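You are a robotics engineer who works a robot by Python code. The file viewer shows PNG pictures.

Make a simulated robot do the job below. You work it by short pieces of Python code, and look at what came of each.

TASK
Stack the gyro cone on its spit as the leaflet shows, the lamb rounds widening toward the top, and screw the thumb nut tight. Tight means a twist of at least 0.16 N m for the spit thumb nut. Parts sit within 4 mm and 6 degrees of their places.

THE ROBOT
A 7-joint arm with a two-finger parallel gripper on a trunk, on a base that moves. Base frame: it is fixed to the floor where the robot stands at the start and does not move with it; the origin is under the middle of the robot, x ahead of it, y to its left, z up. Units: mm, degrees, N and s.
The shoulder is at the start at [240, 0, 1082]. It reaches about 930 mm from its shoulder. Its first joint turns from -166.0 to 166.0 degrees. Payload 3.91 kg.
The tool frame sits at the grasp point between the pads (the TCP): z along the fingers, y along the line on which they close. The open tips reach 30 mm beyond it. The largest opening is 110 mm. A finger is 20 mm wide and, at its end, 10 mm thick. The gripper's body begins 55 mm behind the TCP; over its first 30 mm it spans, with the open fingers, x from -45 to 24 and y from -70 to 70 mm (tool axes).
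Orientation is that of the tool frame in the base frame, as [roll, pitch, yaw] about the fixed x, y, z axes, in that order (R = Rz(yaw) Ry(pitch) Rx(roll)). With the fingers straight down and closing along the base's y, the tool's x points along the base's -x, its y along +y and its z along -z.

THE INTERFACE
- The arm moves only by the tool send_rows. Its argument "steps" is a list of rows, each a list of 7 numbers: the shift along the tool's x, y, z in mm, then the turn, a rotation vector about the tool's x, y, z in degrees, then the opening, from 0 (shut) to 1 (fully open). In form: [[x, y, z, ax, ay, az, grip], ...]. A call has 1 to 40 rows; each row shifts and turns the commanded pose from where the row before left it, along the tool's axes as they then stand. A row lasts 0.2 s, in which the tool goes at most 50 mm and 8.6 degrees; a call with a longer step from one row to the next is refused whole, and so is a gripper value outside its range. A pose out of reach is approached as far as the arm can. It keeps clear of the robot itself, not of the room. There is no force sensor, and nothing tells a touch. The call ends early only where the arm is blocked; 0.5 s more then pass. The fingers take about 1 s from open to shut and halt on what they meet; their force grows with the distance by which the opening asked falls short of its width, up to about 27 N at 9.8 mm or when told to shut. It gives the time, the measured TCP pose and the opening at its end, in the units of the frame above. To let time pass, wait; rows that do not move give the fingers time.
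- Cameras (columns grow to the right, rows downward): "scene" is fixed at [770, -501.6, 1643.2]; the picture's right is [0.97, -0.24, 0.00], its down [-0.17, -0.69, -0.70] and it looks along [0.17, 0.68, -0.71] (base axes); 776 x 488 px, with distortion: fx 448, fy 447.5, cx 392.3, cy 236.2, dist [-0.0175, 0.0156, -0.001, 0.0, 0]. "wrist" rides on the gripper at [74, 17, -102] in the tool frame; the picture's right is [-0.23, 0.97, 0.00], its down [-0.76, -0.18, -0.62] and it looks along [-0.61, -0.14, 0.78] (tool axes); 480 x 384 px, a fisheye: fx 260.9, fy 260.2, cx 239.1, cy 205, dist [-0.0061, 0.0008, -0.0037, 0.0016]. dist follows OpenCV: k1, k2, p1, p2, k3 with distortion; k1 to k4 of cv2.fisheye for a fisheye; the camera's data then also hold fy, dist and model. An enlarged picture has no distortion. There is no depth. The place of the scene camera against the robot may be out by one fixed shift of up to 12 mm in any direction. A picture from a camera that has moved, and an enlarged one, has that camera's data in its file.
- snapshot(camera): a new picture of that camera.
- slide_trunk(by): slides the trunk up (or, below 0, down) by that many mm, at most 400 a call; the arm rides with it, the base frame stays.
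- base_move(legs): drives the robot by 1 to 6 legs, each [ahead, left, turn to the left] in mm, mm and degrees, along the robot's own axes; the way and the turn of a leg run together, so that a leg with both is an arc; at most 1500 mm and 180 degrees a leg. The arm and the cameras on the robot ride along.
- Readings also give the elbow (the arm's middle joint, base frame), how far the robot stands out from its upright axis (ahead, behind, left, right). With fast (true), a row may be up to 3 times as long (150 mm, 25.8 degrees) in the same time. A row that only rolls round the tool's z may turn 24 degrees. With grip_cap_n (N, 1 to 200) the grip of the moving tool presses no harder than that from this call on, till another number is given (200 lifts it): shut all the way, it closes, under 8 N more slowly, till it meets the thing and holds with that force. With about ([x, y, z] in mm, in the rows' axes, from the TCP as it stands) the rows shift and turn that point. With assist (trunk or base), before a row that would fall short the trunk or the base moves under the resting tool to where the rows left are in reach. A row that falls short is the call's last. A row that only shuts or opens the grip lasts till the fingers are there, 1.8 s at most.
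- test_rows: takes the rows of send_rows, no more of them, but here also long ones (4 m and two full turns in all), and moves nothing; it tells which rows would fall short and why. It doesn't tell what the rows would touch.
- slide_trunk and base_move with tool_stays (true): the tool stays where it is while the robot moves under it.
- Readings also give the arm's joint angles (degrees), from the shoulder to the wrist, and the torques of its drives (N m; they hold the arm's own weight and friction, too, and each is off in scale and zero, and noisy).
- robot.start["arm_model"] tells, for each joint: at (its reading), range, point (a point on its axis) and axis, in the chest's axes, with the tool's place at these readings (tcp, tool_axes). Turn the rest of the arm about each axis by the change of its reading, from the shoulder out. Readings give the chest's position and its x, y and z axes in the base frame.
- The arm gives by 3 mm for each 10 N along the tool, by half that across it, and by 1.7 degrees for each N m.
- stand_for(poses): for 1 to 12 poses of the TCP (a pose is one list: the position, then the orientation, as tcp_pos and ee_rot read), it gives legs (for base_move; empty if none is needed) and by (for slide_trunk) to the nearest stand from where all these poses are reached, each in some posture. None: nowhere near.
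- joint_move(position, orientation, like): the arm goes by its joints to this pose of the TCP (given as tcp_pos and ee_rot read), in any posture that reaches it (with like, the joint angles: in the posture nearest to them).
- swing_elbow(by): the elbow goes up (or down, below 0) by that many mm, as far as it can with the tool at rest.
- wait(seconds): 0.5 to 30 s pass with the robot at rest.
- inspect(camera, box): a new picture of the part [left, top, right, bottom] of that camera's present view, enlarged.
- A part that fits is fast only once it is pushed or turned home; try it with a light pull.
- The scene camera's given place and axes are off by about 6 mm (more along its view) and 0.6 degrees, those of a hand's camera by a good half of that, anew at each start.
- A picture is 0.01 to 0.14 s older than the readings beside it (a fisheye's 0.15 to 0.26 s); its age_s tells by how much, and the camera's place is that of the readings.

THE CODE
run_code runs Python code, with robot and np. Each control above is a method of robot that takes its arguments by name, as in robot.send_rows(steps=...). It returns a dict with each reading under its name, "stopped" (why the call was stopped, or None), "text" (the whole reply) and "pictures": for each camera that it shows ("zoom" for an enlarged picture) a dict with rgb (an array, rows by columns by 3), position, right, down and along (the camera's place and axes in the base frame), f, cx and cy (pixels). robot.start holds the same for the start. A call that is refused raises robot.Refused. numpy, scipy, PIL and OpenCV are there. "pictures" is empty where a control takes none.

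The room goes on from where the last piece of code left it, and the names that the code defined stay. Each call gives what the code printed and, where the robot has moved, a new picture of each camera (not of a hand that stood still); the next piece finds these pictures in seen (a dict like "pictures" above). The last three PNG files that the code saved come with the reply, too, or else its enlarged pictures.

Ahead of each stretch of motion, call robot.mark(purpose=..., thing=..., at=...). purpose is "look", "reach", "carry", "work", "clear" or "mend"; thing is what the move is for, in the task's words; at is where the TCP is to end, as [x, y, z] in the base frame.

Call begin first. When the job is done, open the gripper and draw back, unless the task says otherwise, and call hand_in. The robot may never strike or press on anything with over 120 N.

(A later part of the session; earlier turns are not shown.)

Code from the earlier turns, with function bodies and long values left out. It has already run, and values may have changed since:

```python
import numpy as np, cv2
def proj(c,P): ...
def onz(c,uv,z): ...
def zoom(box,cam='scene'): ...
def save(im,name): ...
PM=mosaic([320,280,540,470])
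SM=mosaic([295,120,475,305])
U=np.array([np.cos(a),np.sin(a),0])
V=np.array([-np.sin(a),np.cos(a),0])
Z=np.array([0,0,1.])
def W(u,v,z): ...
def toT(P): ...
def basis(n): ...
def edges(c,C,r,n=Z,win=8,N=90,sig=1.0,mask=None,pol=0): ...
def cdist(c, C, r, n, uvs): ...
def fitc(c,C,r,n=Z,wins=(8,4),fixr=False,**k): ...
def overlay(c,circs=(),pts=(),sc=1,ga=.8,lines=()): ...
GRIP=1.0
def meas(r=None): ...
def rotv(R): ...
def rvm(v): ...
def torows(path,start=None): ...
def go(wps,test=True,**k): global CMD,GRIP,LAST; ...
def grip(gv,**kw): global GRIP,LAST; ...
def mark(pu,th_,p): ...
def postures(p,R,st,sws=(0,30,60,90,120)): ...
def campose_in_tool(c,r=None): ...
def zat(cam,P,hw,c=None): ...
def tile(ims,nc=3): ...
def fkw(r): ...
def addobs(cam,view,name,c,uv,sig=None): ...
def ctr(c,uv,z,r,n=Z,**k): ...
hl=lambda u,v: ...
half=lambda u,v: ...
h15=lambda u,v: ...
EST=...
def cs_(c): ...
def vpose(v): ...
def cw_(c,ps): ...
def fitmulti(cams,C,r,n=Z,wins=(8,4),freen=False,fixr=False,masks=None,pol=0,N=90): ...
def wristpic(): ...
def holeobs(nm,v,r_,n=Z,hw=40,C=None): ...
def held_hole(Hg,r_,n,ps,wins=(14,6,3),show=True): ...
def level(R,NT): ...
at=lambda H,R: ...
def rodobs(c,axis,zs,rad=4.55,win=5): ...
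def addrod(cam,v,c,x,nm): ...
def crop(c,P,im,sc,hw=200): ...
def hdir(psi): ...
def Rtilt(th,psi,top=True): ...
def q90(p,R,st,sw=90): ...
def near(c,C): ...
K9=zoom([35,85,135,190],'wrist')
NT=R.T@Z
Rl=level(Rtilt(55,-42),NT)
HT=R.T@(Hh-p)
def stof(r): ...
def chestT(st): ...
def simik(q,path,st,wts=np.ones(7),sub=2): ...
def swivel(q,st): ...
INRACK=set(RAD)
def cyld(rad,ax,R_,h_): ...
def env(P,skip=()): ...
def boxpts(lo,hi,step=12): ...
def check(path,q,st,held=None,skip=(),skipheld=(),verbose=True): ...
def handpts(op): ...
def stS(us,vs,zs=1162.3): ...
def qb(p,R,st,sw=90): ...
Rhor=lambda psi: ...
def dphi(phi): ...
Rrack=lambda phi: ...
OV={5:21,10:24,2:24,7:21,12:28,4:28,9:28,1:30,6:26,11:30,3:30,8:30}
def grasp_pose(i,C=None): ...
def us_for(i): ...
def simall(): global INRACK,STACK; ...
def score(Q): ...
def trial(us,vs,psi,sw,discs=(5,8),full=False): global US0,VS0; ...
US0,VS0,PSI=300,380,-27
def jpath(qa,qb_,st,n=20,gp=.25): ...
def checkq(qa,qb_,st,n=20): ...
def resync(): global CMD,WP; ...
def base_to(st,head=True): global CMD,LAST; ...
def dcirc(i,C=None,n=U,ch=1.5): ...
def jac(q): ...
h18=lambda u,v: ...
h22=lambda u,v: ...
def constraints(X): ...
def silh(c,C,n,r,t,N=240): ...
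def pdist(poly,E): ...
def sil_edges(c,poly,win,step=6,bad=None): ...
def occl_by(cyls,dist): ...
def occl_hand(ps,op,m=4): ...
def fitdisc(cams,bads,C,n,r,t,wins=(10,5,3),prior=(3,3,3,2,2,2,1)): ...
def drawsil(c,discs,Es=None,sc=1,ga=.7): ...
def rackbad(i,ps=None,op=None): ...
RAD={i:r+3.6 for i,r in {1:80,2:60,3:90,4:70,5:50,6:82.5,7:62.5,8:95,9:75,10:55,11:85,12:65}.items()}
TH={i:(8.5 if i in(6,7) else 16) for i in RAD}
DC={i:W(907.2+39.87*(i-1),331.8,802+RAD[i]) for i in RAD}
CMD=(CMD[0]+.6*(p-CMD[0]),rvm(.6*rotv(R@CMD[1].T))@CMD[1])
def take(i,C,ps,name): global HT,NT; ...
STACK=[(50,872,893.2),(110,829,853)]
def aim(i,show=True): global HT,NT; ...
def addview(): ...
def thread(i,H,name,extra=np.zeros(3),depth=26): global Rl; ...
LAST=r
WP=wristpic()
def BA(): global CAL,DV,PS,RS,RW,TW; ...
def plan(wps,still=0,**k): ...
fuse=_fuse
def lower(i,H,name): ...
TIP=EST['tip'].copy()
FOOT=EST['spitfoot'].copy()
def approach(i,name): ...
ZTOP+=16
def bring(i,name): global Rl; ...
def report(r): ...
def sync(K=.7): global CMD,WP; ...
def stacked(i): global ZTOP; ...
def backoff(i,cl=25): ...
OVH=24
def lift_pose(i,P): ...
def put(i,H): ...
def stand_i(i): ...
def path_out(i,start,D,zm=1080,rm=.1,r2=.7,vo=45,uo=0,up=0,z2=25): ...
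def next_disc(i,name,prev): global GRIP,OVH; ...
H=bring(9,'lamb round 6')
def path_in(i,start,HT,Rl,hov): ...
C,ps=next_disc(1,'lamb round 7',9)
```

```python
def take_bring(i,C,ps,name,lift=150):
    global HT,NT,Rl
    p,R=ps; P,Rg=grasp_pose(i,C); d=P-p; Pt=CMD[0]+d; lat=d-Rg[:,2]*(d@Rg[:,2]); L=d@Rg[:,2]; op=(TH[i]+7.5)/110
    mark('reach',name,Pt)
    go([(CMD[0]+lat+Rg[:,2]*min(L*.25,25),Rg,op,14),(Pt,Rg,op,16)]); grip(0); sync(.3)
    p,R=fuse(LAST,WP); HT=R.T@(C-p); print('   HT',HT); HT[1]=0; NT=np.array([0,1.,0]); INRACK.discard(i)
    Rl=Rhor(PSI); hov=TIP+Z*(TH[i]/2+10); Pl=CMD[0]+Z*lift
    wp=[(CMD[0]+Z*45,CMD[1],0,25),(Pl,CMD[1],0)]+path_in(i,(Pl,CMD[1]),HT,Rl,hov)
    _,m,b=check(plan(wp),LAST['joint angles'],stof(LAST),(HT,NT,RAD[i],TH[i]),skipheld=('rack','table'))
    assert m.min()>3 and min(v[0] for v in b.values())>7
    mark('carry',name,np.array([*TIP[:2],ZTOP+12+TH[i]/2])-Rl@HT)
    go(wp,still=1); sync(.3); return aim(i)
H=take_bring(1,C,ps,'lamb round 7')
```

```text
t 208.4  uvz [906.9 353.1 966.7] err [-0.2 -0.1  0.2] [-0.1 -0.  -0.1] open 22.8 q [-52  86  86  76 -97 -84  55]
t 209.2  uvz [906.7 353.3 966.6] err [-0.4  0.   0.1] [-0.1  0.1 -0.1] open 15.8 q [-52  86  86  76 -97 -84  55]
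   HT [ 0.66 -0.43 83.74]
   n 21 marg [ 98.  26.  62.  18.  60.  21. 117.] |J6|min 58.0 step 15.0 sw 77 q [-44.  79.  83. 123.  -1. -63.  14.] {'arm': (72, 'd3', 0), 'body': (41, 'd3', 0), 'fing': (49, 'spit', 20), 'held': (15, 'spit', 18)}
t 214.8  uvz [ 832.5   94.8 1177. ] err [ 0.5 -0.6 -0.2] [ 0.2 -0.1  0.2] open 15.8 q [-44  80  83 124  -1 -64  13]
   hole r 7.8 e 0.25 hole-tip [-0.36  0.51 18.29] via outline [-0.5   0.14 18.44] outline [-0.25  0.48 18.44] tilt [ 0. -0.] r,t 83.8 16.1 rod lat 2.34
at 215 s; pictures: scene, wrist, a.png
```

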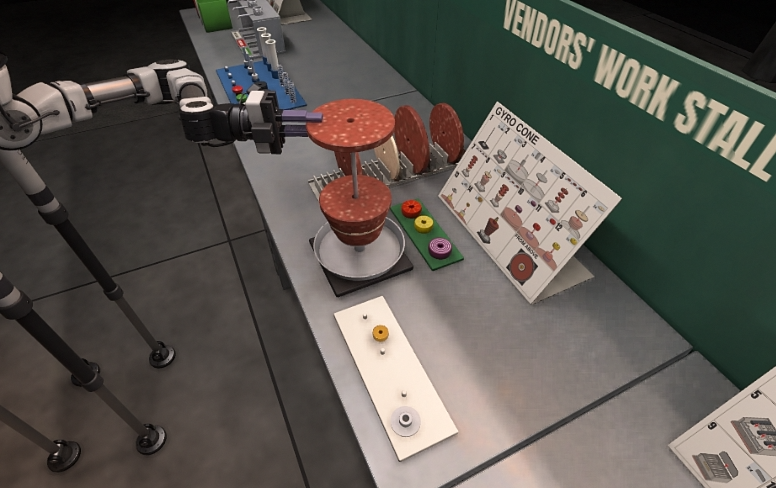

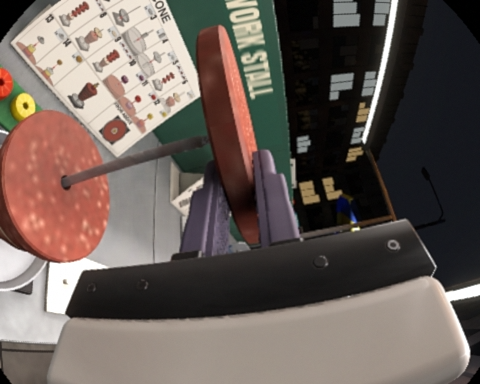

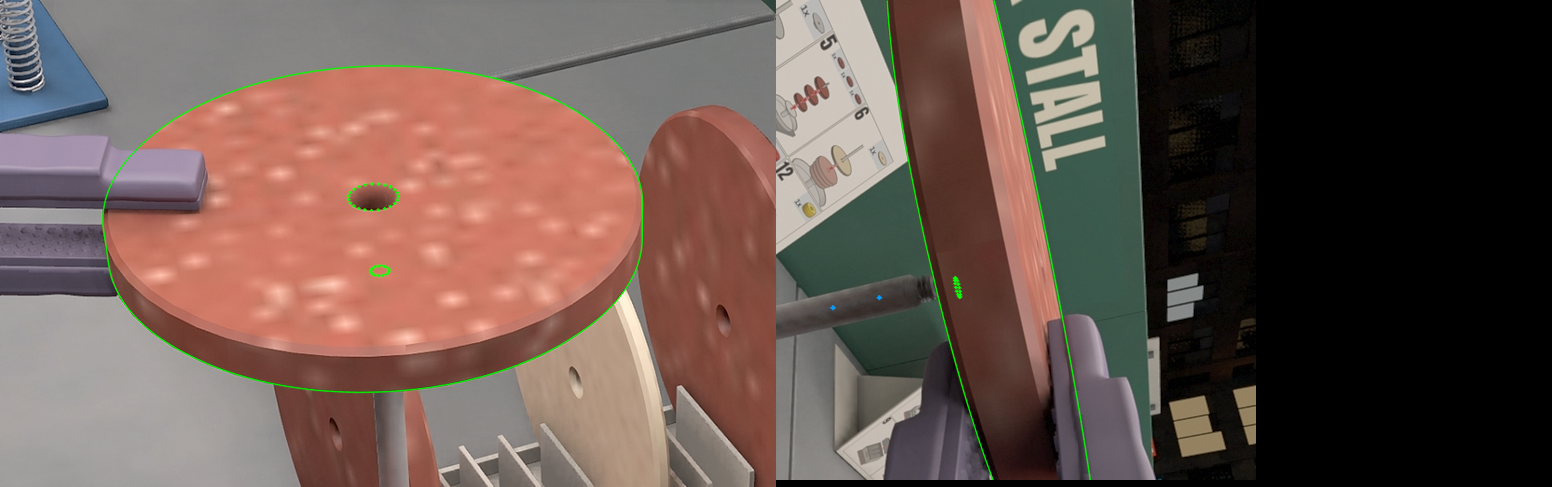

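```python
def spitcheck():
    z=cs_(zat('scene',np.array([*TIP[:2],1060.]),64)); ro=rodobs(z,TIP,[ZTOP+25,ZTOP+40,ZTOP+55]); 
    z2=cs_(zat('scene',FOOT-Z*10-V*60,64)); P=onz(cs_(SM),[(250,1050),(709,878)],816)
    a_=cv2.remap(SM['rgb'],*[(m_*SM['f']+c_).astype(np.float32) for m_,c_ in zip(np.meshgrid((np.arange(776)-z2['cx'])/z2['f'],(np.arange(z2['rgb'].shape[0])-z2['cy'])/z2['f']),(SM['cx'],SM['cy']))],cv2.INTER_CUBIC)
    out=[]
    for q in proj(z2,P).astype(int):
        gr=lambda im:cv2.cvtColor(im,cv2.COLOR_RGB2GRAY).astype(np.float32)
        t=gr(a_)[q[1]-8:q[1]+22,q[0]-22:q[0]+22]; s=gr(z2['rgb'])[q[1]-23:q[1]+37,q[0]-37:q[0]+37]
        if s.shape!=(60,74): continue
        m=cv2.matchTemplate(s,t,cv2.TM_CCOEFF_NORMED); out.append((np.array(np.unravel_index(m.argmax(),m.shape))[::-1]-15).tolist())
    print('   rod in scene',[round(float(x[1]),2) for x in ro],'stand corners moved px',out); return np.median([x[1] for x in ro])
assert abs(spitcheck())<1
put(1,H); C,ps=next_disc(6,'large fat disc',1)
```

```text
rod in scene [0.03, 0.08, 0.08] stand corners moved px [[0, 0], [0, 0]]
t 216.8  uvz [ 830.5   95.5 1020.7] err [-2.7  0.3  0.9] [0.  0.3 0.2] open 15.8 q [-47  65 100 119  23 -58   5]
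   hole [-2.21  0.04] seen [-1.37  0.38] r 7.8 gap under round 14.0
  path (1040, 0.25, 0.8, 45, 0) up 2.0 sw 81 marg 14.0 {'arm': (130, 'stack', 0), 'body': (117, 'stack', 0), 'fing': (32, 'stack', 0)}
t 223.0  uvz [ 882.8  378.4 1042.7] err [-0.8 -0.6 -0. ] [-0.4 -0.3  0. ] open 15.8 q [ -57   89   78   81 -100  -92   53]
base [187.3, 475.7, -0.4] aim [186.8 476. ]
t 225.0  uvz [1102.   372.7 1040.7] err [-2.6 -0.2 -2. ] [-0.4 -0.3  0. ] open 15.8 q [ -57   89   79   81 -100  -92   53]
   n 4 marg [108.  35.  64.  65.  65.  24. 119.] |J6|min 87.0 step 2.0 sw 81 q [-55.  84.  83.  82. -95. -87.  52.] {'arm': (71, 'd8', 3), 'body': (39, 'd8', 3), 'fing': (52, 'd8', 2)}
t 226.5  uvz [1102.2  364.8 1010.2] err [-1.9  0.9  2.2] [-0.2 -0.1 -0.1] open 15.8 q [-56  86  80  82 -97 -90  52]
   disc 6 shift [-0.39  0.19  0.19] lean [0.  1.4] r,t 87.0 8.6 (model 86.1 ) e 0.42 [92, 122] in tool [ -0.13   0.2  126.18]
at 227 s; pictures: scene, wrist, b.png, a.png
```

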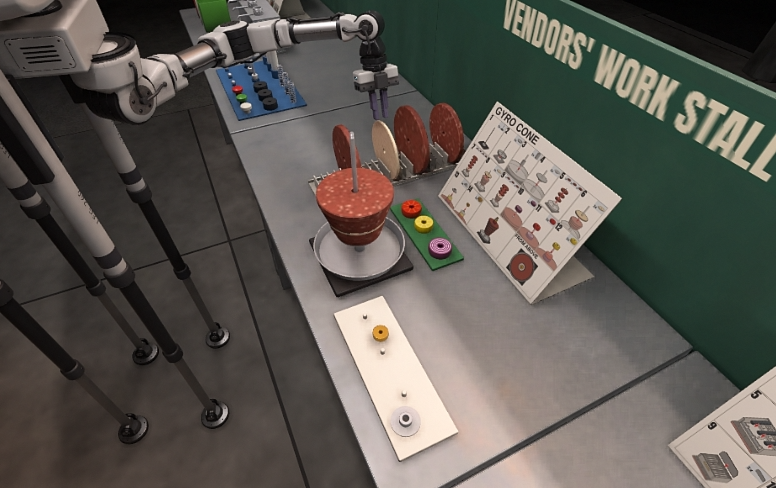

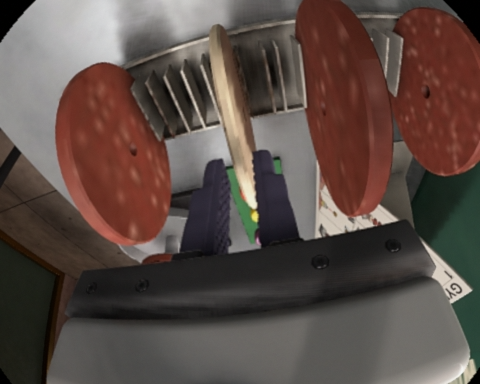

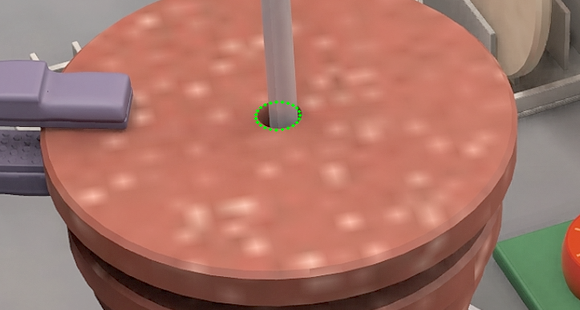

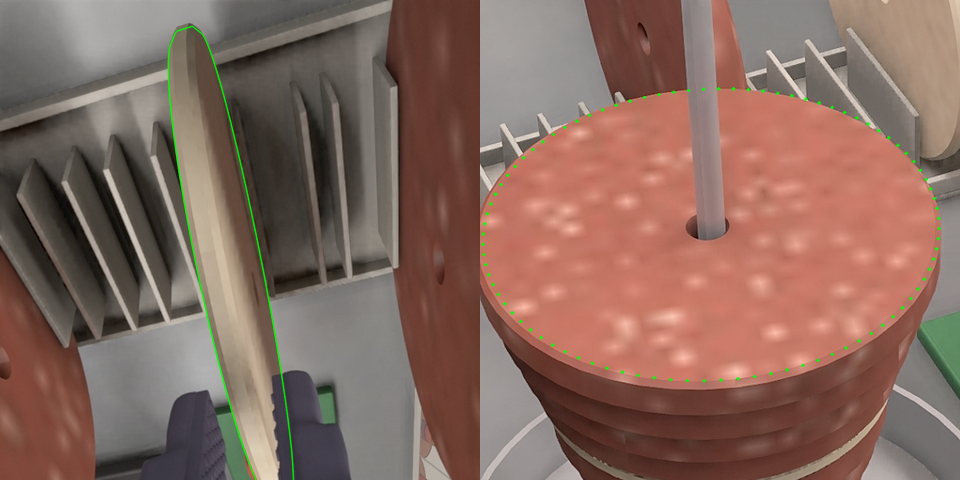

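```python
def take(i,C,ps,name,ex=7.5):
    global HT,NT
    p,R=ps; P,Rg=grasp_pose(i,C); d=P-p; Pt=CMD[0]+d; lat=d-Rg[:,2]*(d@Rg[:,2]); L=d@Rg[:,2]; op=(TH[i]+ex)/110
    mark('reach',name,Pt)
    go([(CMD[0]+lat+Rg[:,2]*min(L*.25,25)*(1 if ex<8 else .3),Rg,op,14 if ex<8 else 2),(Pt,Rg,op,16)]); grip(0); sync(.3)
    p,R=fuse(LAST,WP); HT=R.T@(C-p); print('   HT',HT); HT[1]=0; NT=np.array([0,1.,0]); INRACK.discard(i)
    Pl=lift_pose(i,CMD[0]); mark('carry',name,Pl)
    wp=[(CMD[0]+Z*40,CMD[1],0,25),(Pl,CMD[1],0)]
    _,m,b=check(plan(wp),LAST['joint angles'],stof(LAST),(HT,NT,RAD[i],TH[i]),skipheld=('rack','table'),verbose=False); assert m.min()>3
    go(wp); sync(.3)
print(toT(C)); C=W(1105,C@V,C[2]); take(6,C,ps,'large fat disc',ex=15); H=bring(6,'large fat disc')
```

```text
[1101.99  331.99  888.29]
t 228.8  uvz [1104.9  354.4  976. ] err [-0.6 -0.   2.1] [-0.2  0.4 -0.2] open 22.7 q [-55  83  82  82 -94 -88  52]
t 230.0  uvz [1104.9  354.9  975.8] err [-0.6  0.5  1.9] [ 0.2 -0.5  0.2] open 7.9 q [-55  83  82  82 -94 -88  52]
   HT [ 0.56 -1.22 90.57]
t 232.6  uvz [1103.8  353.6 1182.8] err [-1.7 -0.9  1.1] [-0.1  0.2 -0.1] open 7.9 q [ -50  100   69   71 -106 -104   51]
base [-22.1, 430.4, -0.2] aim [-22.9 432.8]
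t 234.8  uvz [ 888.3  356.2 1182.1] err [-2.5  1.   0.1] [-0.   0.  -0.2] open 7.9 q [ -50  100   69   71 -106 -104   51]
   n 16 marg [ 97.  24.  67.  15.  59.  13. 122.] |J6|min 60.0 step 15.0 sw 72 q [-45.  75.  80. 126.  -1. -65.  18.] {'arm': (148, 'stack', 15), 'body': (120, 'stack', 15), 'fing': (56, 'spit', 15), 'held': (15, 'spit', 14)}
t 239.1  uvz [ 826.5   98.5 1174.2] err [ 0.6 -0.1  1. ] [-0.1  0.3 -0.2] open 7.9 q [-45  76  80 126  -2 -65  17]
   hole r 7.8 e 0.24 hole-tip [ 0.42  0.82 14.01] via outline [ 0.41  0.83 13.96] outline [ 0.58  0.95 13.96] tilt [0.5 0.2] r,t 86.5 8.1 rod lat 1.95
at 239 s; pictures: scene, wrist, a.png
```

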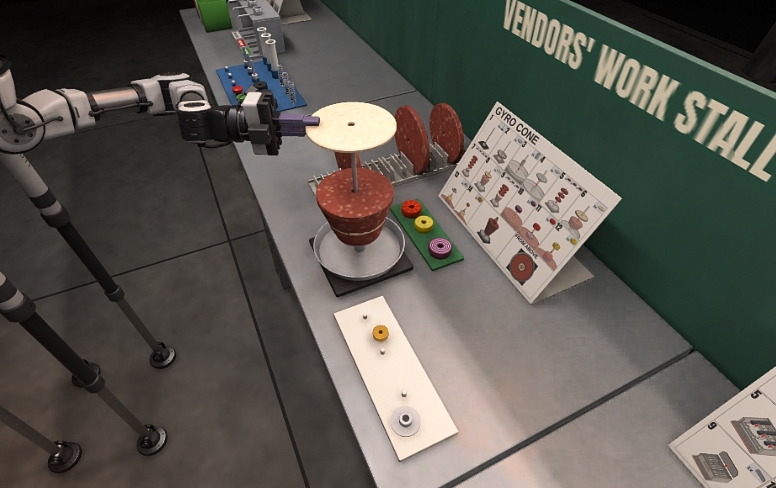

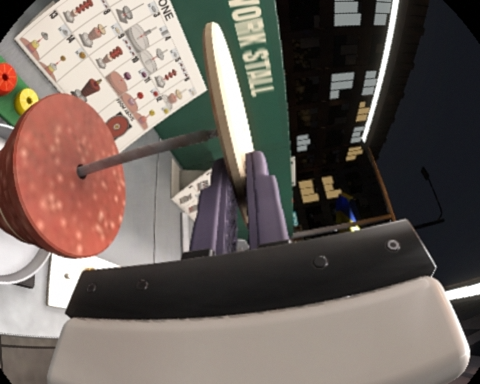

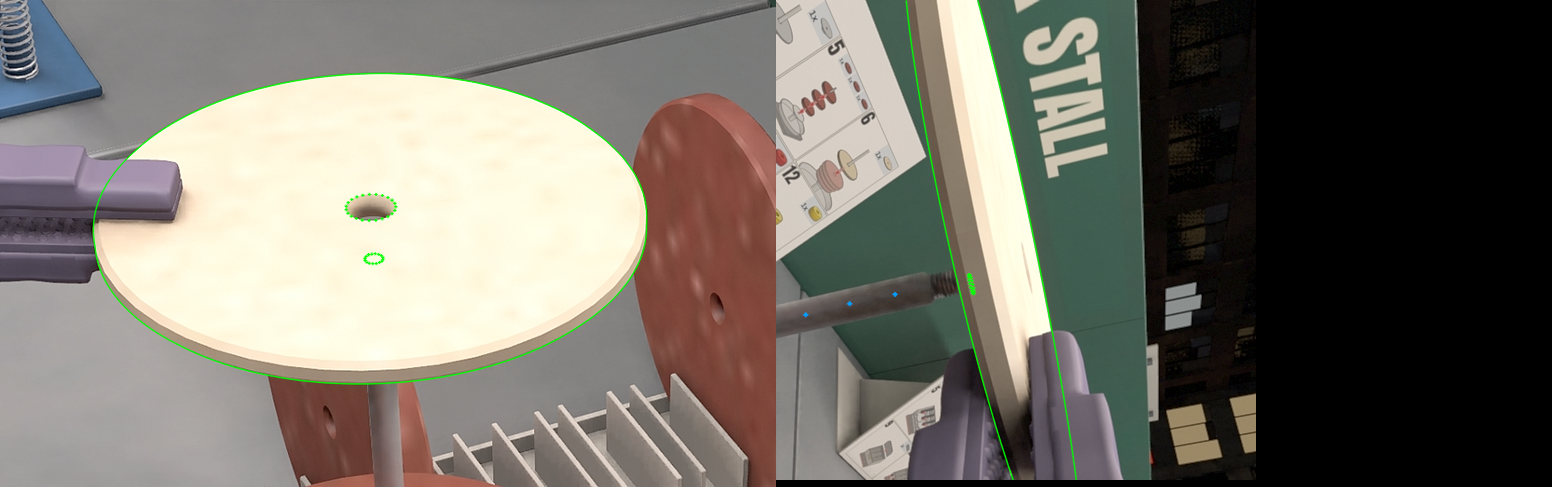

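```python
def next_disc(i,name,prev):
    global OVH,GRIP
    OVH=OV[prev]; Si=stand_i(i); stN=stof(LAST)
    D=np.zeros(3) if Si is None else np.array([Si[0]-stN[0],Si[1]-stN[1],0]); g0=(TH[prev]+7)/110; p,R=fuse(LAST,WP)
    up=max(.3,16-((p+R@HT)[2]-TH[prev]/2-STACK[-1][1])); cand=[]
    for zm in (1040,1100):
      for rm,r2 in ((.03,.45),(.1,.6),(.25,.8)):
        for vo,uo in ((45,0),(90,0)):
            wp=path_out(i,CMD,D,zm,rm,r2,vo,uo,up); pa=plan(wp,g0=g0); Q=simik(LAST['joint angles'],pa,stN); sw=swivel(Q[-1],stN)
            cand.append((max(abs(sw-87)-3,0)+max(0,12-score(Q))*1.5+len(pa)*.5,wp,(zm,rm,r2,vo,uo)))
    for c,wp,par in sorted(cand,key=lambda x:x[0]):
        pa=plan(wp,g0=g0); k=min(range(len(pa)),key=lambda k:np.linalg.norm(pa[k][0]-wp[1][0]))
        q,m,b=check(pa[k+1:],simik(LAST['joint angles'],pa[:k+1],stN)[-1],stN,verbose=False)
        if m.min()>5 and min(v[0] for v in b.values())>12: break
    else: raise RuntimeError('no path')
    print('  path',par,'up',round(up,1),'sw',round(swivel(q,stN)),'marg',m.min().round(),b)
    if Si is not None:
        for s in np.linspace(0,1,9)[1:]:
            _,_,b=check([(pa[-1][0]+D*s,pa[-1][1],pa[-1][2])],q,(stN[0]+D[0]*s,stN[1]+D[1]*s,stN[2],stN[3]),verbose=False); assert min(v[0] for v in b.values())>18,(s,b)
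    P,Rg=grasp_pose(i); GRIP=g0
    mark('reach',name,P); go(wp)
    if Si is not None: base_to((Si[0],Si[1],stN[2] if abs(stN[2])<2 else 0))
    else: sync(.5)
    return approach(i,name)
for k in (11,3,8): OV[k]=29
put(6,H); C,ps=next_disc(11,'lamb round 8',6)
```

```text
t 241.1  uvz [ 825.3   96.8 1031.7] err [-0.9 -0.3 -0.2] [ 0.1 -0.2 -0.2] open 7.9 q [-50  61  96 122  22 -56  12]
   hole [-1.16  0.35] seen [-0.01  0.95] r 7.8 gap under round 13.6
  path (1040, 0.1, 0.6, 45, 0) up 2.4 sw 85 marg 10.0 {'arm': (129, 'stack', 0), 'body': (115, 'stack', 0), 'fing': (30, 'stack', 0)}
t 245.7  uvz [ 890.2  411.4 1050.2] err [ 0.2 -0.5  0.6] [ 0.  -0.2  0. ] open 22.7 q [ -59   94   81   78 -105  -91   58]
base [382.7, 480.0, -0.4] aim [392.5 477.6]
t 248.5  uvz [1299.2  379.4 1050.1] err [2.4 3.5 0.5] [ 0.2 -0.1  0.2] open 22.7 q [ -59   94   81   78 -104  -91   58]
   n 4 marg [105.  31.  61.  69.  60.  24. 114.] |J6|min 86.0 step 3.0 sw 86 q [ -57.   88.   86.   78. -100.  -86.   57.] {'arm': (69, 'd11', 3), 'body': (56, 'd11', 3), 'fing': (84, 'd8', 2)}
t 249.7  uvz [1305.6  366.3 1013. ] err [-0.4  1.7  0.1] [ 0.2 -0.1  0. ] open 22.7 q [ -58   90   83   79 -102  -89   57]
   disc 11 shift [0.49 1.22 0.51] lean [ 0.  -0.2] r,t 89.3 15.9 (model 88.6 ) e 0.44 [95, 142] in tool [  0.13   1.06 126.09]
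at 250 s; pictures: scene, wrist, b.png, a.png
```

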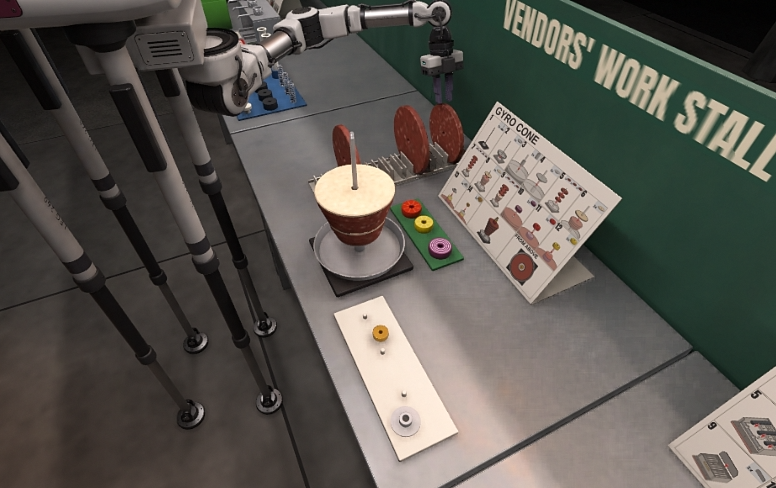

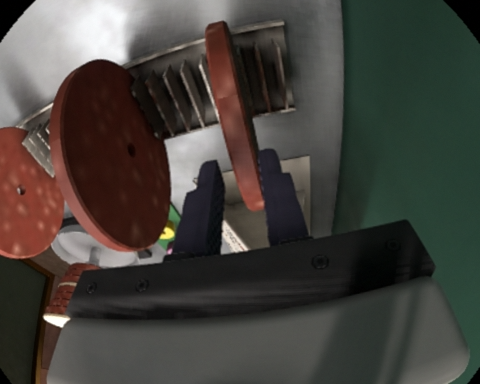

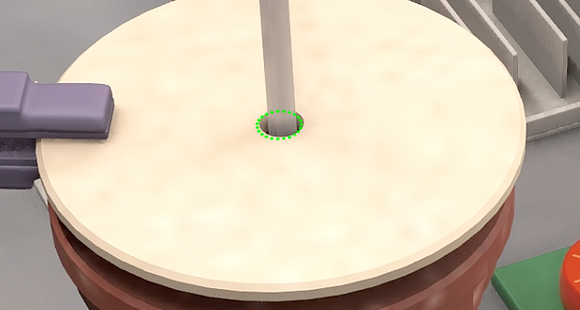

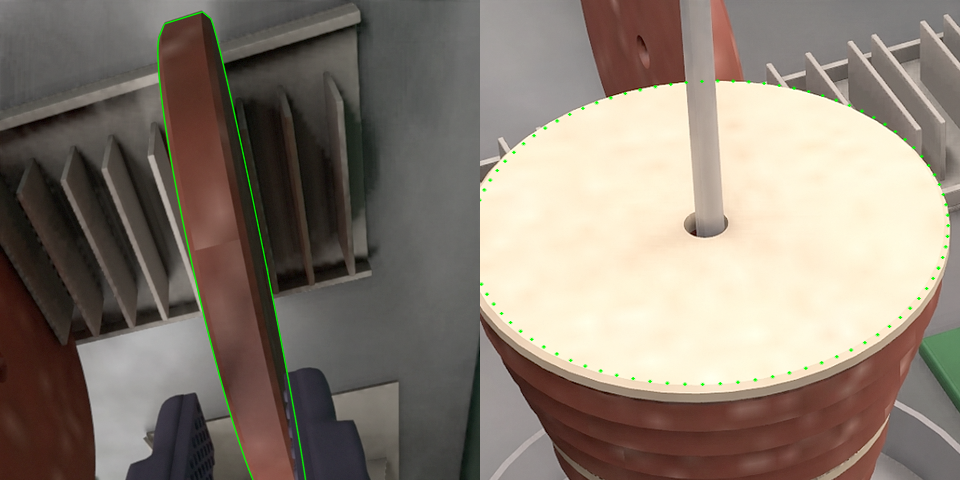

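```python
OV[11]=27.5; take(11,C,ps,'lamb round 8'); H=bring(11,'lamb round 8')
```

```text
t 250.8  uvz [1306.3  357.6  979.2] err [-1.1  1.5  0.2] [-0.3 -0.1  0. ] open 22.7 q [ -57   88   85   78 -100  -86   57]
t 251.8  uvz [1306.3  357.5  979.2] err [-1.1  1.4  0.2] [-0.3 -0.1  0. ] open 16.0 q [ -57   88   85   78 -100  -86   57]
   HT [-0.12 -0.09 90.78]
t 254.2  uvz [1306.7  358.  1196.7] err [-0.5  1.6  0.6] [0.1 0.2 0.1] open 16.0 q [ -51  105   74   64 -111 -103   58]
base [-21.0, 435.2, -0.2] aim [-22.9 432.8]
t 257.1  uvz [ 896.7  393.1 1197. ] err [-5.9 -4.2  0.8] [ 0.   0.1 -0.1] open 16.0 q [ -51  105   74   64 -111 -103   58]
   n 16 marg [ 92.  19.  65.  15.  53.  14. 116.] |J6|min 57.0 step 16.0 sw 78 q [-45.  81.  82. 126.  -2. -65.  13.] {'arm': (143, 'stack', 15), 'body': (115, 'stack', 15), 'fing': (56, 'spit', 15), 'held': (16, 'spit', 14)}
t 261.8  uvz [ 826.3  100.6 1177.3] err [0.3 1.3 0.1] [0.1 0.2 0.2] open 16.0 q [-45  81  82 125  -2 -65  13]
   hole r 7.8 e 0.03 hole-tip [ 0.77  1.18 17.64] via outline [ 0.69  1.05 17.64] outline [ 0.93  1.47 17.64] tilt [0.3 0.1] r,t 88.8 16.1 rod lat 1.25
at 262 s; pictures: scene, wrist, a.png
```

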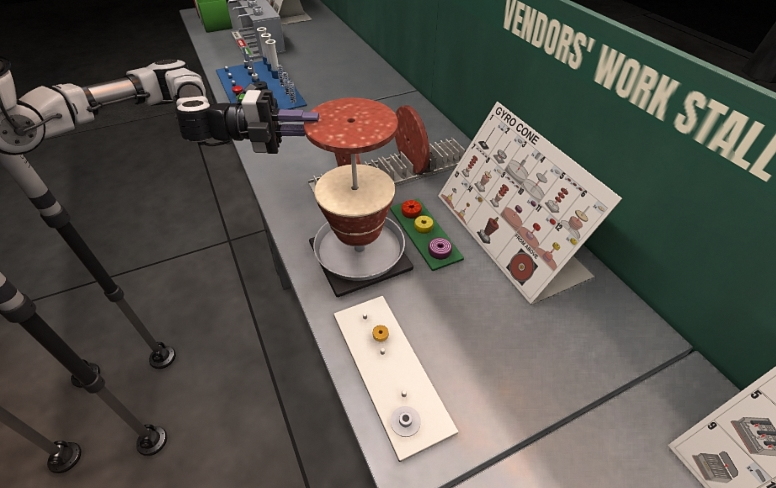

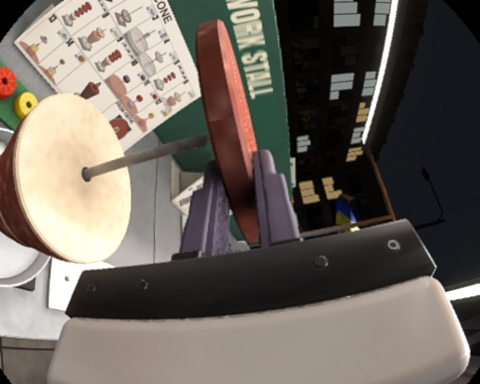

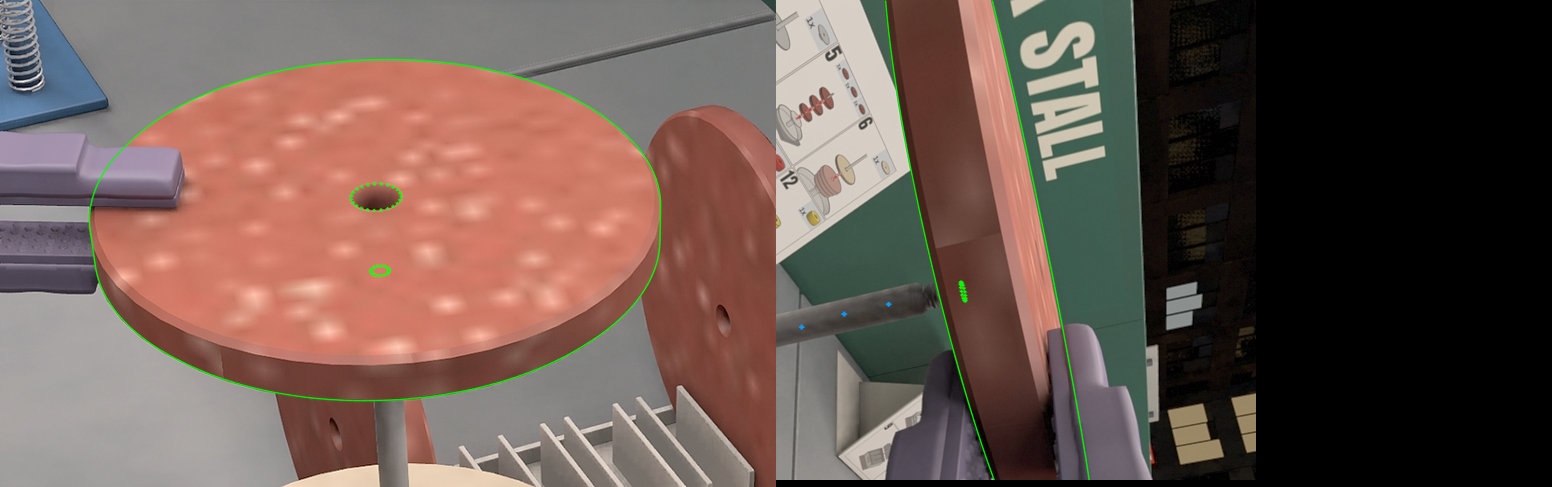

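```python
put(11,H); C,ps=next_disc(3,'lamb round 9',11)
```

```text
t 263.8  uvz [ 825.    99.1 1041.7] err [-1.   0.2 -2.5] [-0.1  0.4  0.2] open 16.0 q [-48  67  97 122  19 -59   8]
   hole [-1.54 -0.92] seen [-0.29  0.49] r 7.8 gap under round 11.5
  path (1040, 0.1, 0.6, 45, 0) up 4.5 sw 87 marg 10.0 {'arm': (124, 'd3', 12), 'body': (111, 'd3', 11), 'fing': (26, 'd3', 12)}
t 268.6  uvz [ 986.6  370.2 1043.2] err [-0.8 -0.3  3.1] [ 0.1  0.2 -0.2] open 22.9 q [ -37   95   84   43 -104  -93   71]
   n 4 marg [126.  29.  61.  44.  60.  23. 103.] |J6|min 88.0 step 2.0 sw 87 q [ -38.   91.   86.   48. -102.  -88.   68.] {'arm': (69, 'd3', 3), 'body': (56, 'd3', 3), 'fing': (110, 'rack', 3)}
t 270.2  uvz [ 989.3  364.4 1022.8] err [ 1.9 -1.4  0.1] [ 0.1  0.1 -0.1] open 22.9 q [ -37   94   87   44 -105  -90   71]
   disc 3 shift [-0.28  0.18  0.15] lean [ 0.1 -0.1] r,t 93.5 15.8 (model 93.6 ) e 0.3 [59, 144] in tool [  0.34  -2.06 131.41]
at 270 s; pictures: scene, wrist, b.png, a.png
```

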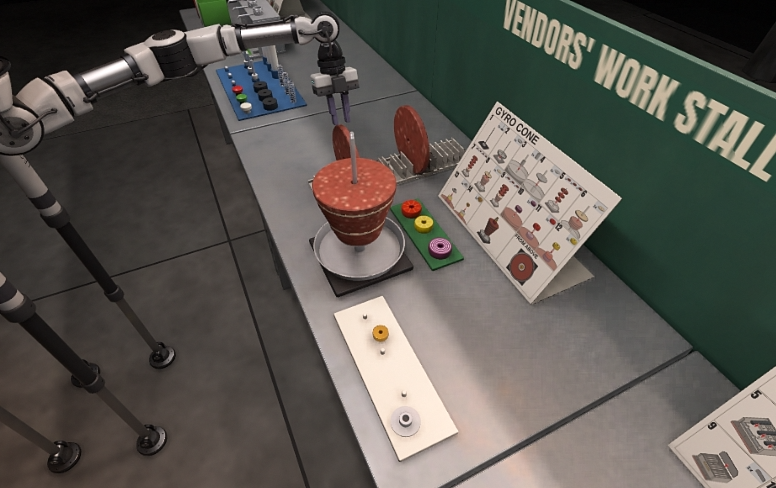

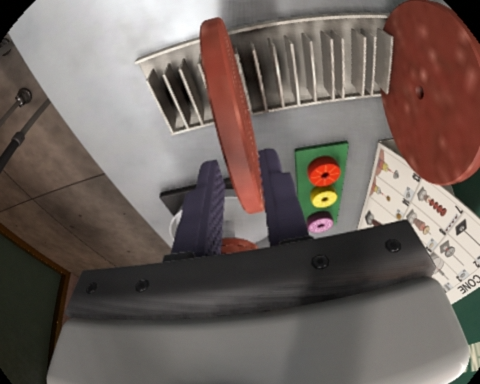

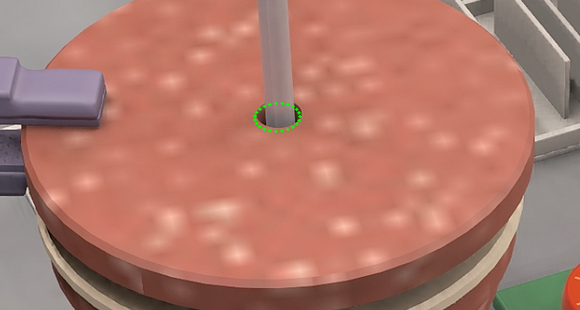

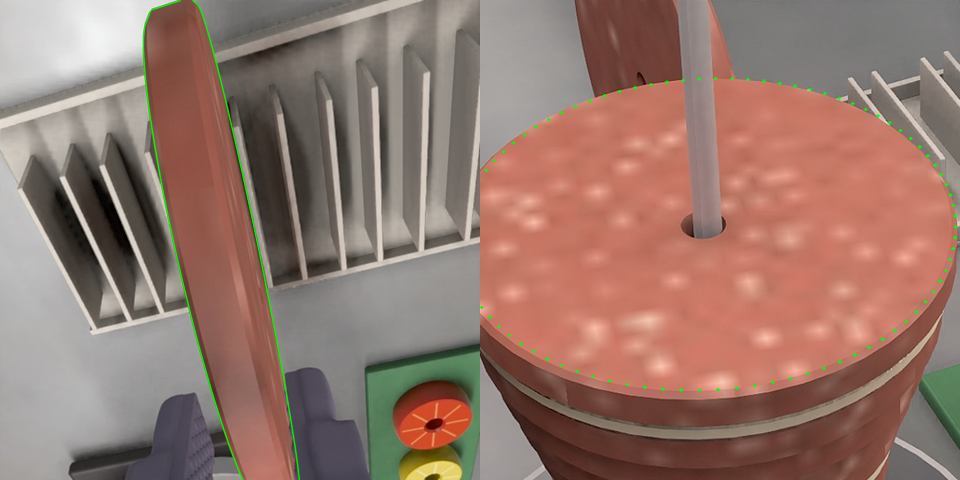

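```python
KV=cw_(zoom([280,140,375,240],'wrist'),ps)
H=take_bring(3,C,ps,'lamb round 9',lift=110)
```

```text
t 271.4  uvz [987.9 355.9 986.6] err [ 2.  -0.8 -0.4] [-0.  -0.4 -0. ] open 22.9 q [ -38   91   87   47 -102  -87   69]
t 272.1  uvz [987.6 356.  986.7] err [ 1.7 -0.8 -0.3] [-0.1 -0.2  0. ] open 16.1 q [ -38   91   87   47 -102  -87   69]
   HT [ 0.49 -0.5  94.64]
   n 20 marg [ 98.  22.  60.  19.  59.  21. 104.] |J6|min 52.0 step 16.0 sw 81 q [-45.  83.  84. 127.  -2. -66.  10.] {'arm': (132, 'stack', 19), 'body': (103, 'stack', 19), 'fing': (60, 'spit', 19), 'held': (15, 'spit', 17)}
t 277.5  uvz [ 822.   100.7 1176.1] err [-0.4  0.2 -1.1] [ 0.2 -0.1 -0.3] open 16.1 q [-46  84  84 126  -3 -65   9]
   hole r 7.8 e 0.24 hole-tip [-0.69 -0.73 17.95] via outline [-0.78 -0.91 17.93] outline [-0.5  -0.43 17.93] tilt [0. 0.] r,t 93.7 16.2 rod lat 0.23
at 277 s; pictures: scene, wrist, a.png
```

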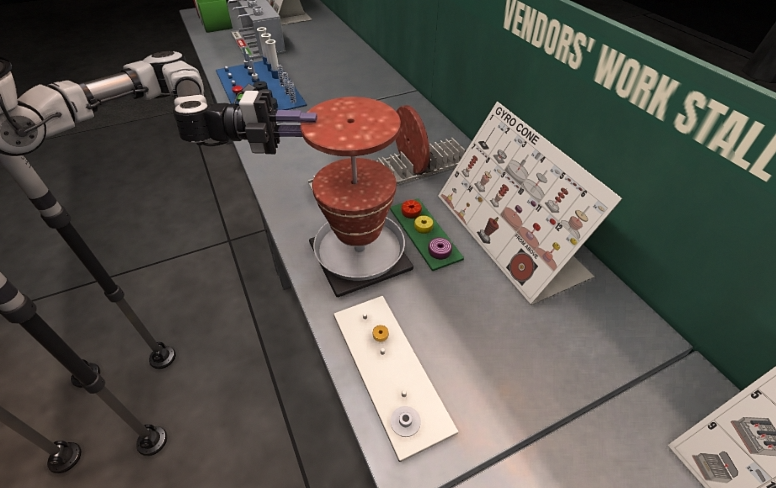

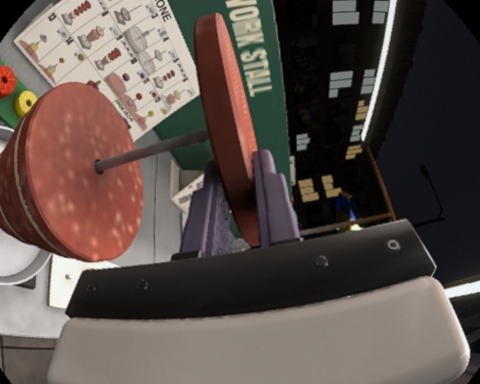

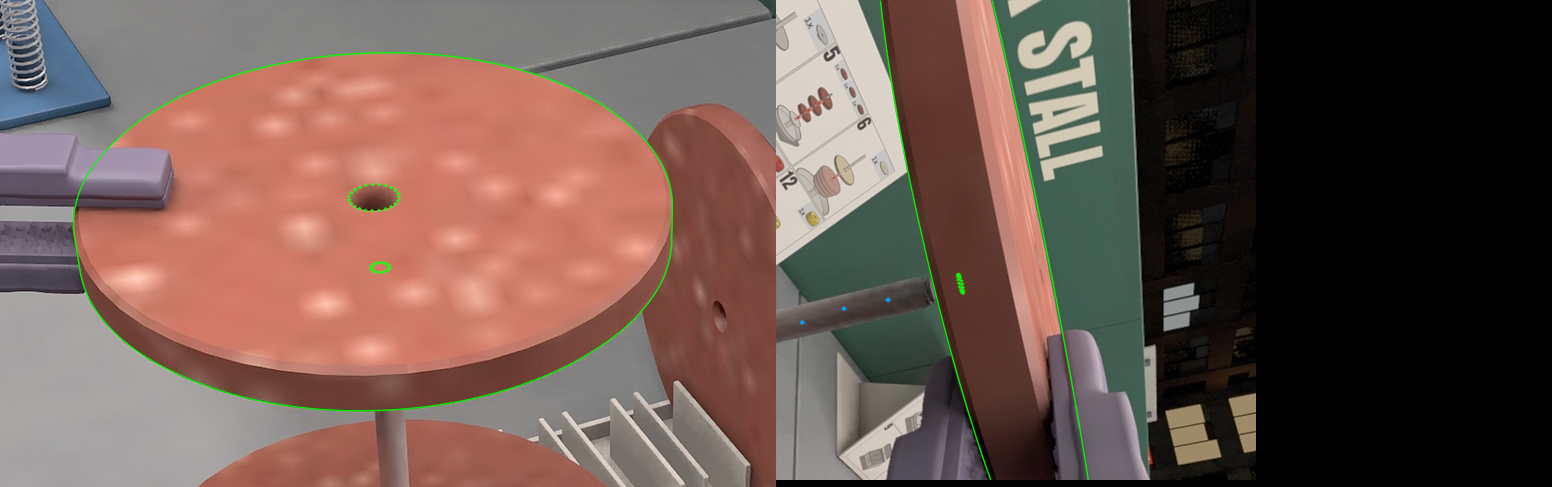

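```python
put(3,H); C,ps=next_disc(8,'lamb round 10 (largest)',3)
```

```text
t 279.4  uvz [ 824.3  100.1 1058.8] err [ 1.4 -1.3 -1.4] [ 0.1 -0.1 -0.2] open 16.1 q [-48  74  98 124  16 -61   4]
   hole [ 2.32 -1.12] seen [ 1.03 -0.69] r 7.8 gap under round 12.9
  path (1100, 0.1, 0.6, 45, 0) up 3.1 sw 90 marg 8.0 {'arm': (126, 'stack', 0), 'body': (112, 'stack', 0), 'fing': (27, 'stack', 0)}
t 284.8  uvz [ 892.9  375.3 1049. ] err [ 0.9  1.4 -0.9] [-0.1 -0.  -0.1] open 23.1 q [ -56   97   85   78 -108  -87   55]
base [258.2, 488.5, 0.3] aim [267.9 492.7]
t 287.1  uvz [1182.4  378.2 1049.1] err [ 5.4  1.4 -0.8] [-0.2 -0.  -0.2] open 23.1 q [ -56   97   85   78 -108  -87   55]
   n 4 marg [109.  27.  58.  68.  56.  28. 117.] |J6|min 83.0 step 2.0 sw 91 q [ -54.   93.   89.   79. -105.  -83.   54.] {'arm': (69, 'd8', 3), 'body': (56, 'd8', 3), 'fing': (120, 'rack', 3)}
t 288.6  uvz [1185.1  368.1 1032.2] err [-1.8  0.9 -0.3] [-0.1 -0.   0.1] open 23.1 q [ -55   96   86   79 -107  -86   54]
   disc 8 shift [-2.04 -2.1   2.16] lean [ 0.1 -0. ] r,t 98.5 16.1 (model 98.6 ) e 0.42 [110, 130] in tool [ -2.94  -0.24 134.74]
at 289 s; pictures: scene, wrist, b.png, a.png
```

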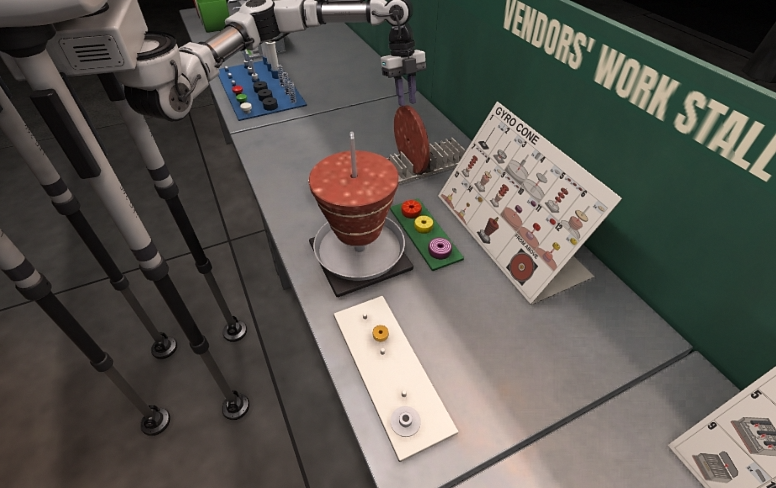

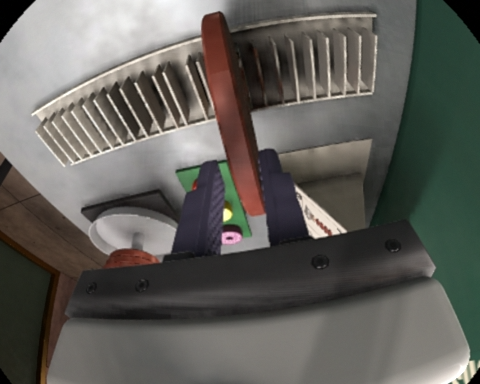

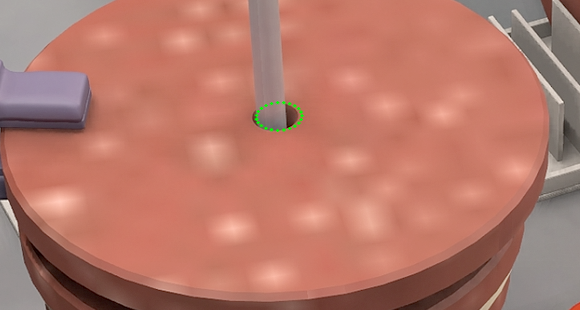

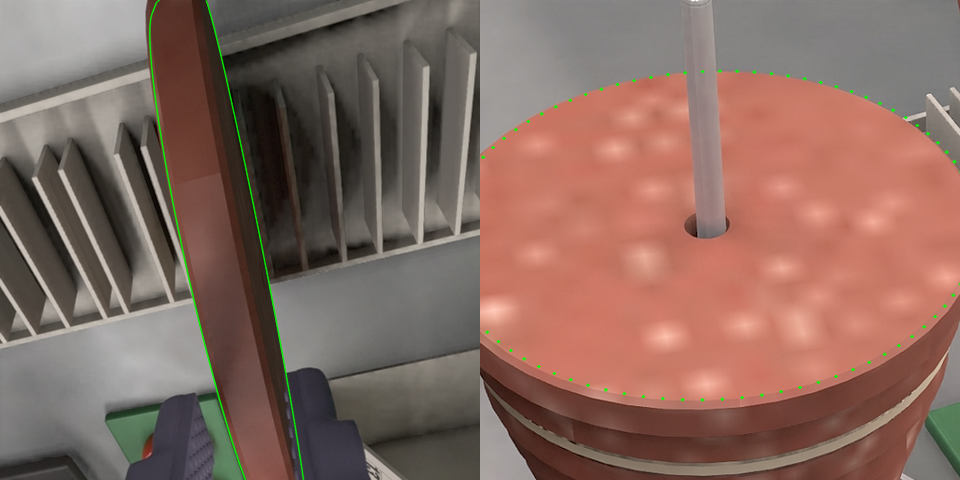

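```python
lift_pose=lambda i,P:P+Z*170
C=W(C@U,DC[8]@V,DC[8][2]); take(8,C,ps,'lamb round 10 (largest)'); H=bring(8,'lamb round 10 (largest)')
```

```text
t 289.8  uvz [1185.6  356.5  998.1] err [-0.7 -0.7  1. ] [-0.1 -0.1  0.3] open 23.1 q [ -54   94   89   79 -106  -83   54]
t 290.6  uvz [1185.7  356.5  997.9] err [-0.6 -0.7  0.8] [-0.2 -0.2 -0.2] open 15.6 q [ -54   94   89   79 -106  -83   54]
   HT [  2.15  -1.59 100.55]
t 292.4  uvz [1184.2  356.2 1167.7] err [-2.1 -0.6  0.2] [ 0.1  0.1 -0.1] open 15.6 q [ -51  106   80   70 -115  -96   55]
base [-16.8, 434.8, 0.6] aim [-22.9 432.8]
t 294.8  uvz [ 899.7  361.1 1167.4] err [-5.7 -3.  -0.2] [ 0.1 -0.  -0.2] open 15.6 q [ -51  106   80   70 -115  -96   55]
   n 16 marg [ 92.  17.  61.  13.  50.  21. 119.] |J6|min 53.0 step 17.0 sw 86 q [-45.  88.  86. 128.  -3. -67.   5.] {'arm': (122, 'stack', 15), 'body': (91, 'stack', 15), 'fing': (66, 'spit', 15), 'held': (17, 'spit', 13)}
t 298.6  uvz [ 813.4  100.8 1178.4] err [-2.9 -0.9  1.2] [ 0.   0.5 -0.2] open 15.7 q [-45  88  86 128  -4 -67   4]
   hole r 7.8 e 0.24 hole-tip [-3.94 -2.83 18.48] via outline [-4.08 -3.1  18.39] outline [-3.75 -2.21 18.39] tilt [ 0.9 -0. ] r,t 98.3 16.5 rod lat 0.9
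at 299 s; pictures: scene, wrist, a.png
```

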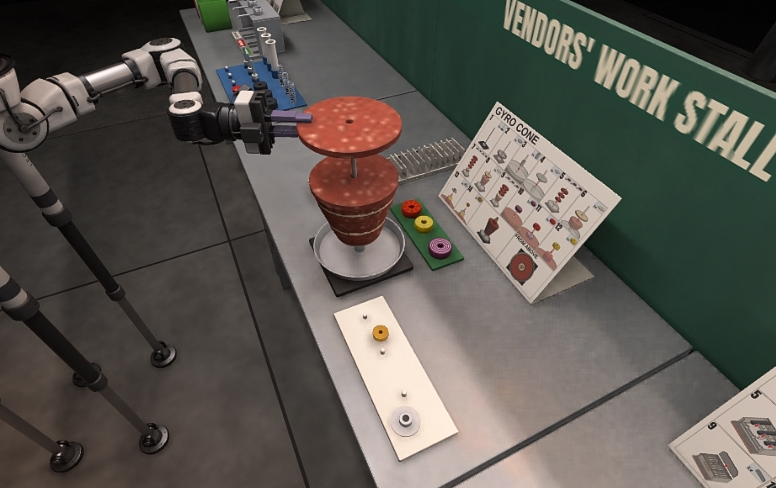

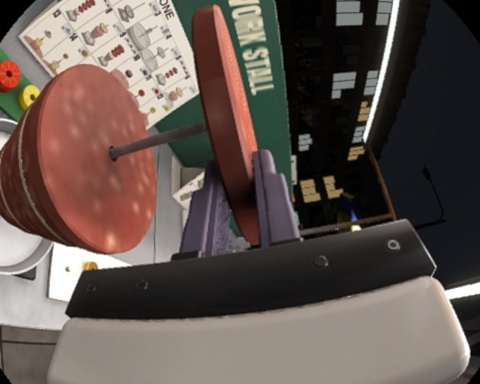

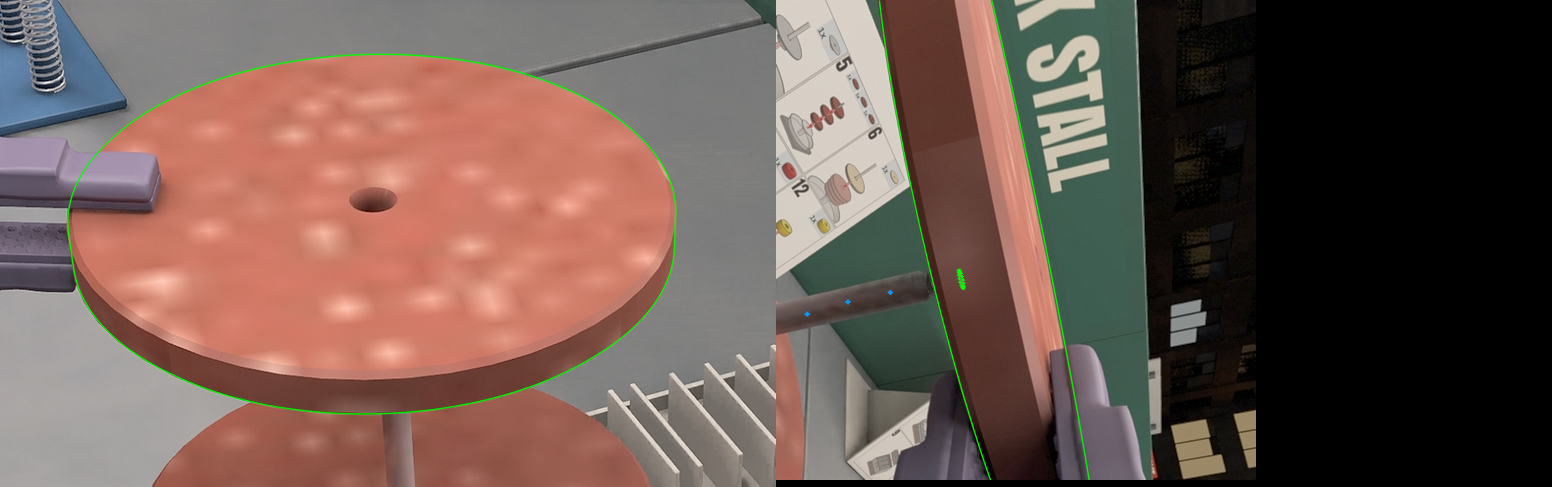

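```python
put(8,H)
sm=cs_(SM); pm=cs_(PM); k9=cw_(K9,-91)
VEG={}
for nm,r_ in (('onion',27),('tomato',25),('lemon',23)):
    o=fitmulti([sm,KV],EST[nm],r_,wins=(6,3),masks=[lambda d:d@V<-3,lambda d:d@V>3]); print(nm,'top',toT(o[0]),round(o[1],1),o[3:],toT(EST[nm]))
print('green board',toT(onz(sm,[(570,524),(739,471),(1013,828),(827,899)],807)),toT(EST['greenNL']))
cc=[]
for nm,r_ in (('onion',28),('tomato',26),('lemon',24)): cc+=[(EST[nm],r_-1.5,Z),(EST[nm]-Z*11,r_,Z),(EST[nm]-Z*22,r_-1.5,Z)]
save(tile([overlay(k9,cc[3:],sc=1.5),overlay(sm,cc,sc=1.5)[680:1400,830:1550]]),'a.png')
```

```text
t 300.7  uvz [ 818.2  104.7 1075.1] err [-0.5  0.9 -0.1] [-0.1 -0.2 -1. ] open 15.6 q [-47  78  99 126  16 -63   0]
   hole [-0.41 -0.53] seen [-0.61  1.11] r 7.8 gap under round 14.0
onion top [1091.94  -16.09  829.2 ] 24.9 ([38, 41], 0.4160067871073455) [1092.    -16.65  829.47]
tomato top [1094.01  143.19  829.42] 26.4 ([41, 41], 0.20934477535952567) [1094.11  142.65  829.41]
lemon top [1095.78   76.06  829.41] 23.5 ([41, 41], 0.3008709443653306) [1095.78   75.69  829.45]
green board [[1050.79  186.64  807.  ]
 [1138.86  186.52  807.  ]
 [1135.52  -61.06  807.  ]
 [1047.36  -61.71  807.  ]] [1050.24  185.7   808.36]
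at 301 s; pictures: scene, wrist, b.png, a.png
```

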